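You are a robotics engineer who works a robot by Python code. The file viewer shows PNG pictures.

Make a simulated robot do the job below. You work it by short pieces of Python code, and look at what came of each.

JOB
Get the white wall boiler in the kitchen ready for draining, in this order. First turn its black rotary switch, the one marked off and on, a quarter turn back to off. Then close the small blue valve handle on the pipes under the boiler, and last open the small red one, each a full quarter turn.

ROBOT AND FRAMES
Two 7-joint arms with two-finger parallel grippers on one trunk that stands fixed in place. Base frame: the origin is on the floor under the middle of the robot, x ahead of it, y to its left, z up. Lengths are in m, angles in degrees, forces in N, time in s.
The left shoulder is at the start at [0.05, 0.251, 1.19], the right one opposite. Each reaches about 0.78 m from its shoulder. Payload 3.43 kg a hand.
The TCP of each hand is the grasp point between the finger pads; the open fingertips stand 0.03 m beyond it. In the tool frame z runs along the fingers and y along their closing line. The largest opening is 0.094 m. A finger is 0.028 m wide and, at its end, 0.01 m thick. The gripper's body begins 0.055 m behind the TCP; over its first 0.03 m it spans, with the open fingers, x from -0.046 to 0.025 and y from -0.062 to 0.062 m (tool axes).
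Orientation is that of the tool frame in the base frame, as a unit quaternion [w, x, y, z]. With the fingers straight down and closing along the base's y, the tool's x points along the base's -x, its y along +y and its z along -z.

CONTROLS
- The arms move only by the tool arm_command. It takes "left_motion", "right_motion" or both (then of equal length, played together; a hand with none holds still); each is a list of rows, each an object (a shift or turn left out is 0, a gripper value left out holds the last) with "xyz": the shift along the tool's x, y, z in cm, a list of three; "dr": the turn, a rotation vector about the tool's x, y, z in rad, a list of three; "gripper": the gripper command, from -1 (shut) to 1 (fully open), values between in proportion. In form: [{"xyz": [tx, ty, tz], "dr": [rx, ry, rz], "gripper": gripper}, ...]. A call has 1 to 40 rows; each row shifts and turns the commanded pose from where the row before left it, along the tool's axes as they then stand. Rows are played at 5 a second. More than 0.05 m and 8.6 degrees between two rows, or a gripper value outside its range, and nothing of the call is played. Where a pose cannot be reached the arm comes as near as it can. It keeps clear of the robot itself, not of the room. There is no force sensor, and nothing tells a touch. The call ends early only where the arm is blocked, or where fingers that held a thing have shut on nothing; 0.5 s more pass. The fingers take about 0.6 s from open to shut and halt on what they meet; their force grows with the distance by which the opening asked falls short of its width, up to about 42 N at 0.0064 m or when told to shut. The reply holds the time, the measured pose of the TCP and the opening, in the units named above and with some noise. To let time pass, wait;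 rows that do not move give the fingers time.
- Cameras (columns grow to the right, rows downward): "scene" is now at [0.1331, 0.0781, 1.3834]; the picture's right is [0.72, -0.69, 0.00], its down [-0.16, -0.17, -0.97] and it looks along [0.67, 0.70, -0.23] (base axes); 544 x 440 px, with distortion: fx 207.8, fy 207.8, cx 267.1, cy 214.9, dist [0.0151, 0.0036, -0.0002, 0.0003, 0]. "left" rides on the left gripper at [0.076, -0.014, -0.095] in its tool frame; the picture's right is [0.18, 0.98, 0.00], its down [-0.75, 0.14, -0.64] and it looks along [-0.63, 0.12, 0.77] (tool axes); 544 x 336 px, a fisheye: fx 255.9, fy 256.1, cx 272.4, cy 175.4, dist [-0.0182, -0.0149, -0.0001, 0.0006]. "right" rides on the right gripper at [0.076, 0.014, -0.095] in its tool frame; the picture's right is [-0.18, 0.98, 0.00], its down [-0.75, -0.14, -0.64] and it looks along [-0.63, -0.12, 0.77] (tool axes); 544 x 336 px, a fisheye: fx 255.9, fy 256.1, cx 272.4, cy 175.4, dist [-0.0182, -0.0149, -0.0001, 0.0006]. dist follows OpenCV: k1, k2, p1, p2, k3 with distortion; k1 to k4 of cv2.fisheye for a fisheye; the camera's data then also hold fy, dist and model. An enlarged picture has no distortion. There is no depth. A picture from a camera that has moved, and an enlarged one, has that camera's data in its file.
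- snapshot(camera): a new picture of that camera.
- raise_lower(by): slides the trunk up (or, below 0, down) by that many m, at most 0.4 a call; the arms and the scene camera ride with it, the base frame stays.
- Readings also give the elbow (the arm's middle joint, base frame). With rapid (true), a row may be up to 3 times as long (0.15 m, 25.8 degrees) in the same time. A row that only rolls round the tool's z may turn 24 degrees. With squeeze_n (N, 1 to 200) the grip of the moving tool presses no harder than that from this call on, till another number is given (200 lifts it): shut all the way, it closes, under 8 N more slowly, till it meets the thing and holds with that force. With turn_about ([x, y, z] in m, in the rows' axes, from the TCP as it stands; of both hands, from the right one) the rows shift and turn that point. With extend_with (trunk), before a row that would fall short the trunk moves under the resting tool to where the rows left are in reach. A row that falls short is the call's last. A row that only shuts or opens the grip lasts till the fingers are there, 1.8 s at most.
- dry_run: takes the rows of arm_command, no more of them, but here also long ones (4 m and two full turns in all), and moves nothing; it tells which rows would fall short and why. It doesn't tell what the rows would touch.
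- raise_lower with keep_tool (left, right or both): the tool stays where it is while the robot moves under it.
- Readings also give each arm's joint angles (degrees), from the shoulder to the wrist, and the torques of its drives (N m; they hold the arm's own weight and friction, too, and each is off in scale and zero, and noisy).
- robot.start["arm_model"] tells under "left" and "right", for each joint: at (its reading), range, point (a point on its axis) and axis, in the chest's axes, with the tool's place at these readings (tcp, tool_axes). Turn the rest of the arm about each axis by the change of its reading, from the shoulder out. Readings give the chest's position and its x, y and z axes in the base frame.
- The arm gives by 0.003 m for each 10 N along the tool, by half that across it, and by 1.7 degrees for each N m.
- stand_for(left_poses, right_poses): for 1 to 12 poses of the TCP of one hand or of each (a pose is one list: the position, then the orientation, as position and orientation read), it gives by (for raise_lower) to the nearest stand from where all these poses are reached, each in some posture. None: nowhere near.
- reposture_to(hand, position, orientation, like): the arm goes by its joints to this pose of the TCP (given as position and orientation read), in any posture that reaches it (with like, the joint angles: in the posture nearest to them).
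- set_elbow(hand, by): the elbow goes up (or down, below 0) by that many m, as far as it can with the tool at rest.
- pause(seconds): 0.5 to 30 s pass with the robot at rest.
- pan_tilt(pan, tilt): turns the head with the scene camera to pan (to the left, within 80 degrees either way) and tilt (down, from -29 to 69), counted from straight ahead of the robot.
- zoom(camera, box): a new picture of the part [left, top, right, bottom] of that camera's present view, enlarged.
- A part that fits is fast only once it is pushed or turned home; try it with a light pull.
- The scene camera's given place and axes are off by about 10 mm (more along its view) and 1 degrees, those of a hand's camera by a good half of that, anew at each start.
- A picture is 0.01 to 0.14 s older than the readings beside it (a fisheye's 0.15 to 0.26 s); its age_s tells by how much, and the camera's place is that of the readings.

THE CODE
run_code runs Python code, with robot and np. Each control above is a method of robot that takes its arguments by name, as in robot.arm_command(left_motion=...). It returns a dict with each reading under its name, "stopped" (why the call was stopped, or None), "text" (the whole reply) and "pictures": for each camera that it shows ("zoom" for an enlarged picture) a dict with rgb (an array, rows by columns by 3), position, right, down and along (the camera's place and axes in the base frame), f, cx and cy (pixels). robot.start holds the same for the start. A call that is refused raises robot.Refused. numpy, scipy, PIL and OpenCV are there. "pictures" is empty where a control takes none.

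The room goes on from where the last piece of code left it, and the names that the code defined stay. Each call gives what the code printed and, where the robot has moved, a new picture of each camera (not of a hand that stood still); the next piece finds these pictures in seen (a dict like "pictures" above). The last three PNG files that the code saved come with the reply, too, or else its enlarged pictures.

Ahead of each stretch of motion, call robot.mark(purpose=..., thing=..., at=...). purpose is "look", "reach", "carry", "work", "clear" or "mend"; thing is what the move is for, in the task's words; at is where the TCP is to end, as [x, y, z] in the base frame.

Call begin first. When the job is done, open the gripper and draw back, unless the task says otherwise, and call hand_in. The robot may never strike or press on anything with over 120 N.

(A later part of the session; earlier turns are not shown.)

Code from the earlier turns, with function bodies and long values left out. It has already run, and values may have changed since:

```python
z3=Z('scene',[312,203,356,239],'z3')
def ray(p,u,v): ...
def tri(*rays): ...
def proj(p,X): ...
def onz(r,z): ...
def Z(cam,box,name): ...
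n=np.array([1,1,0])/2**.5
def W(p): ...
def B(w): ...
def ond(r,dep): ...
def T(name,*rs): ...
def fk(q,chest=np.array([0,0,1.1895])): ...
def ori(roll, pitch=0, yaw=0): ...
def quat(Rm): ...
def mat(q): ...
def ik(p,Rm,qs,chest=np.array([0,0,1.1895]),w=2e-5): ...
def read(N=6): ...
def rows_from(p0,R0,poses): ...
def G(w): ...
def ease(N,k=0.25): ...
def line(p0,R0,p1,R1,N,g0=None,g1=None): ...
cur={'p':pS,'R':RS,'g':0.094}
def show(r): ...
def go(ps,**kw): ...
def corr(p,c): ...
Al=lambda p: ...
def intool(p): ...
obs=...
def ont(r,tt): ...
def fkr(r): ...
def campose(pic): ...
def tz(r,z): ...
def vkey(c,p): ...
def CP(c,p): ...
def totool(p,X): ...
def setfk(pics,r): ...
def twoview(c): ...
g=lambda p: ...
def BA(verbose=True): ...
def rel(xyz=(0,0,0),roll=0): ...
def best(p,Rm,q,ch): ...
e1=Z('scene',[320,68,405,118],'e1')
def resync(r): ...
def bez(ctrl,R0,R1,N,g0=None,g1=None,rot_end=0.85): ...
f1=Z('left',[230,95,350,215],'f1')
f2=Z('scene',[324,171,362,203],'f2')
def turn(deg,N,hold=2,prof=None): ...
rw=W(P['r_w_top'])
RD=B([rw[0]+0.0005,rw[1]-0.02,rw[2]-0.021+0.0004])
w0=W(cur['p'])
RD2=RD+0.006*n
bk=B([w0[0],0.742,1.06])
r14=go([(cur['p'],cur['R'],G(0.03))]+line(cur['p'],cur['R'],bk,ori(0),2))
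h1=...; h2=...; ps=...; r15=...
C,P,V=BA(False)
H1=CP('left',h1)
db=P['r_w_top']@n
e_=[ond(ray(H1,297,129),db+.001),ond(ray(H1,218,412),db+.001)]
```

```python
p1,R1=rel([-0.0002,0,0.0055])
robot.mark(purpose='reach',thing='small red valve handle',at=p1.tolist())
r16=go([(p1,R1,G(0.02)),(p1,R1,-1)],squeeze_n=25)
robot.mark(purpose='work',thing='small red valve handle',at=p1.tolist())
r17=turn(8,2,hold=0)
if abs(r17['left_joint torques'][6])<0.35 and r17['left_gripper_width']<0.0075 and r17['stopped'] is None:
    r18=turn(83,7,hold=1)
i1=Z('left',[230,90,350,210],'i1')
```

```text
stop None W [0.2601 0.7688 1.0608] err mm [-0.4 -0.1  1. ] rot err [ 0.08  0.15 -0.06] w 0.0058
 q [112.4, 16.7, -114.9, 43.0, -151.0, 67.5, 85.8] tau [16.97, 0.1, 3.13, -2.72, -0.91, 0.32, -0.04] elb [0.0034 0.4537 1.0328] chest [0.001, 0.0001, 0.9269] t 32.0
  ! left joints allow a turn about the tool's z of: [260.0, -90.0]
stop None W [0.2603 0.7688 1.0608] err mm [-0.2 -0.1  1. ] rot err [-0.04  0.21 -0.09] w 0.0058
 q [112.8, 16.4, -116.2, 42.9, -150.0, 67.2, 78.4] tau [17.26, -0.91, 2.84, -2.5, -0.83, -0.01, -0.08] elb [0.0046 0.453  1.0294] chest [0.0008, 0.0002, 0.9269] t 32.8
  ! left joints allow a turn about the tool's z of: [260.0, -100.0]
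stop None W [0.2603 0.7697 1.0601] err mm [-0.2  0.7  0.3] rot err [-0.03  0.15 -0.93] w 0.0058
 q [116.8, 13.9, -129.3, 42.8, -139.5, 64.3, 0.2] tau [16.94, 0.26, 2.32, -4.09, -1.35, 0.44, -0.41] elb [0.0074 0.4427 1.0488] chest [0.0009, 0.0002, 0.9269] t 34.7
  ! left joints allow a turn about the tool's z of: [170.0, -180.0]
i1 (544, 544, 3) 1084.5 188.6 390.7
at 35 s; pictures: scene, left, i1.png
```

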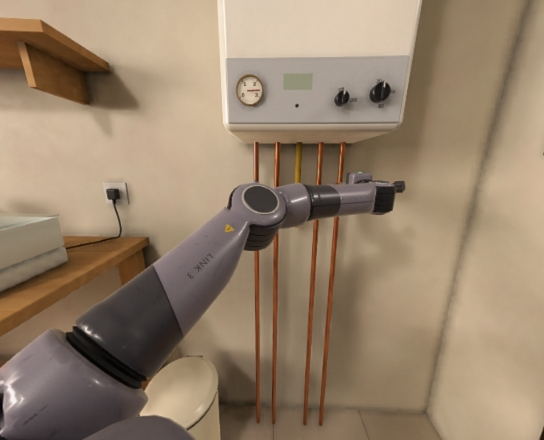

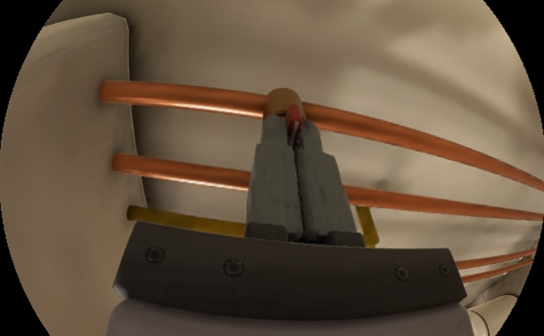

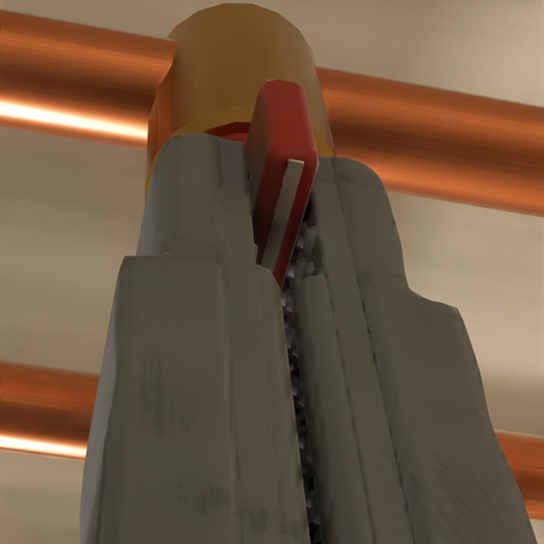

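```python
w0=W(cur['p']);bk=B([w0[0],0.62,w0[2]])
ps=[(cur['p'],cur['R'],G(0.03))]+line(cur['p'],cur['R'],bk,ori(90),7,0.03,0.094)
ps=[(a,b,min(1,c)) for a,b,c in ps];ps+=[ps[-1]]
print(robot.dry_run(left_motion=rows_from(cur['p'],cur['R'],ps))['text'])
robot.mark(purpose='clear',thing='small red valve handle',at=bk.tolist())
r19=go(ps)
pl=robot.snapshot(camera='left')['pictures']['left']
u,v=proj(corr(pl,C[2]),B([0.26,0.79,1.06]));j1=Z('left',[u-30,v-30,u+30,v+30],'j1')
u,v=proj(corr(pl,C[2]),B([-0.019,0.79,1.06]));print(u,v);j2=Z('left',[u-25,v-25,u+25,v+25],'j2')
j3=Z('scene',[222,55,412,210],'j3')
```

```text
every row is in reach
stop None W [0.2585 0.6184 1.0605] err mm [-2.  -1.6  0.7] rot err [ 0.39  0.   -0.1 ] w 0.0942
 q [130.7, 15.3, -128.0, 80.2, -136.3, 91.3, 12.7] tau [14.53, 0.35, 4.0, -3.65, -1.02, 0.19, -0.02] elb [-0.0253  0.4204  1.1083] chest [-0.0003, 0.0011, 0.9285] t 37.3
  ! left joints allow a turn about the tool's z of: [190.0, -170.0]
j1 (544, 544, 3) 1856.6 192.5 1124.3
248.09350478560816 232.44729517176276
j2 (544, 544, 3) 2029.4 475.4 -194.6
j3 (442, 544, 3) 598.4 130.0 455.3
at 37 s; pictures: scene, left, j1.png, j2.png, j3.png
```

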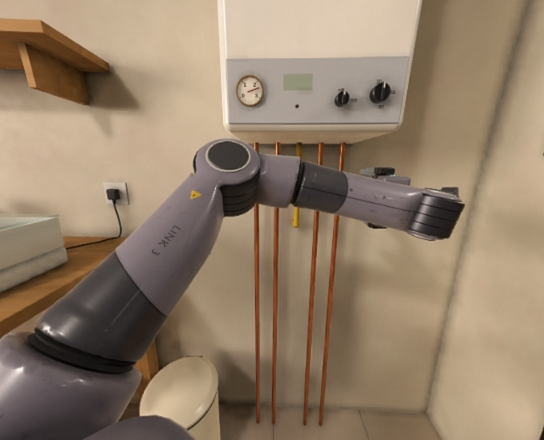

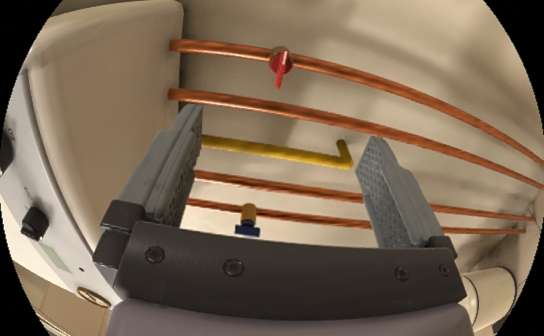

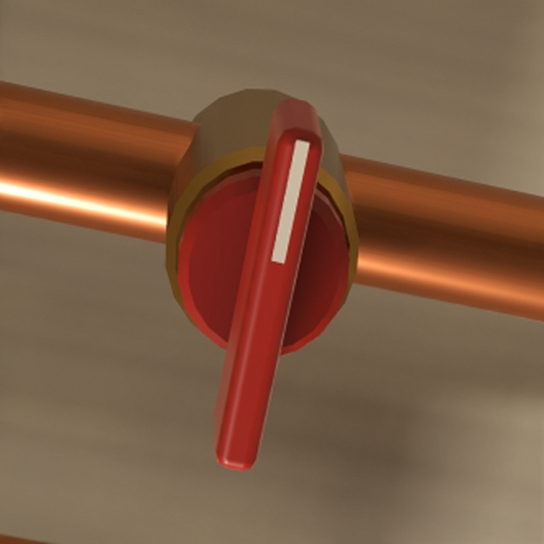

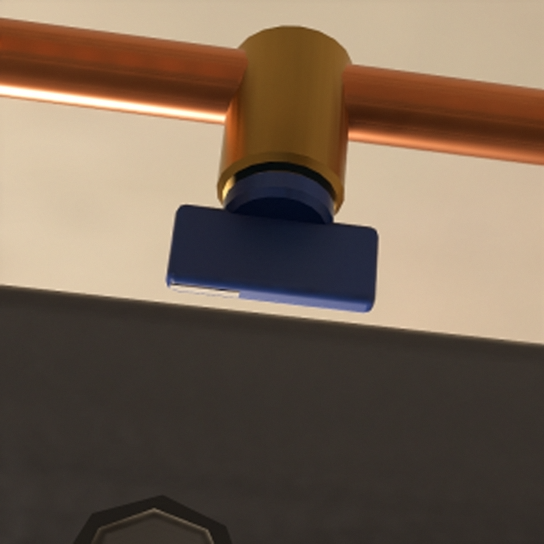

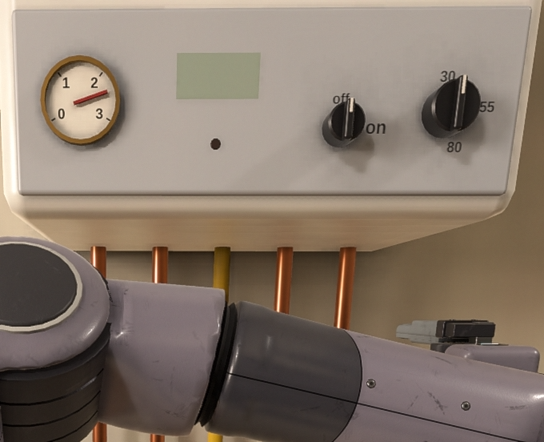

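```python
def ang(p,tip,tail,dep):
    d=W(ond(ray(p,*tip),dep)-ond(ray(p,*tail),dep));return round(float(np.degrees(np.arctan2(d[0],d[2]))),1)
print('switch',ang(CP('scene',z3),(334,253),(196,250),0.592),'->',ang(CP('scene',e1),(161,195),(152,287),0.592))
print('blue',ang(CP('left',f1),(297,96),(218,380),0.785),'->',ang(CP('scene',h2),(243,129),(244,300),0.785))
print('red',ang(CP('left',h1),(297,129),(218,412),0.785),'->',ang(CP('left',j1),(302,141),(235,470),0.785))
```

```text
switch 90.7 -> 1.0
blue 90.2 -> 0.3
red -0.1 -> 89.8
at 37 s; pictures: none, as the robot has not moved
```

Request:
hand_in()

```text
Handed in.
```

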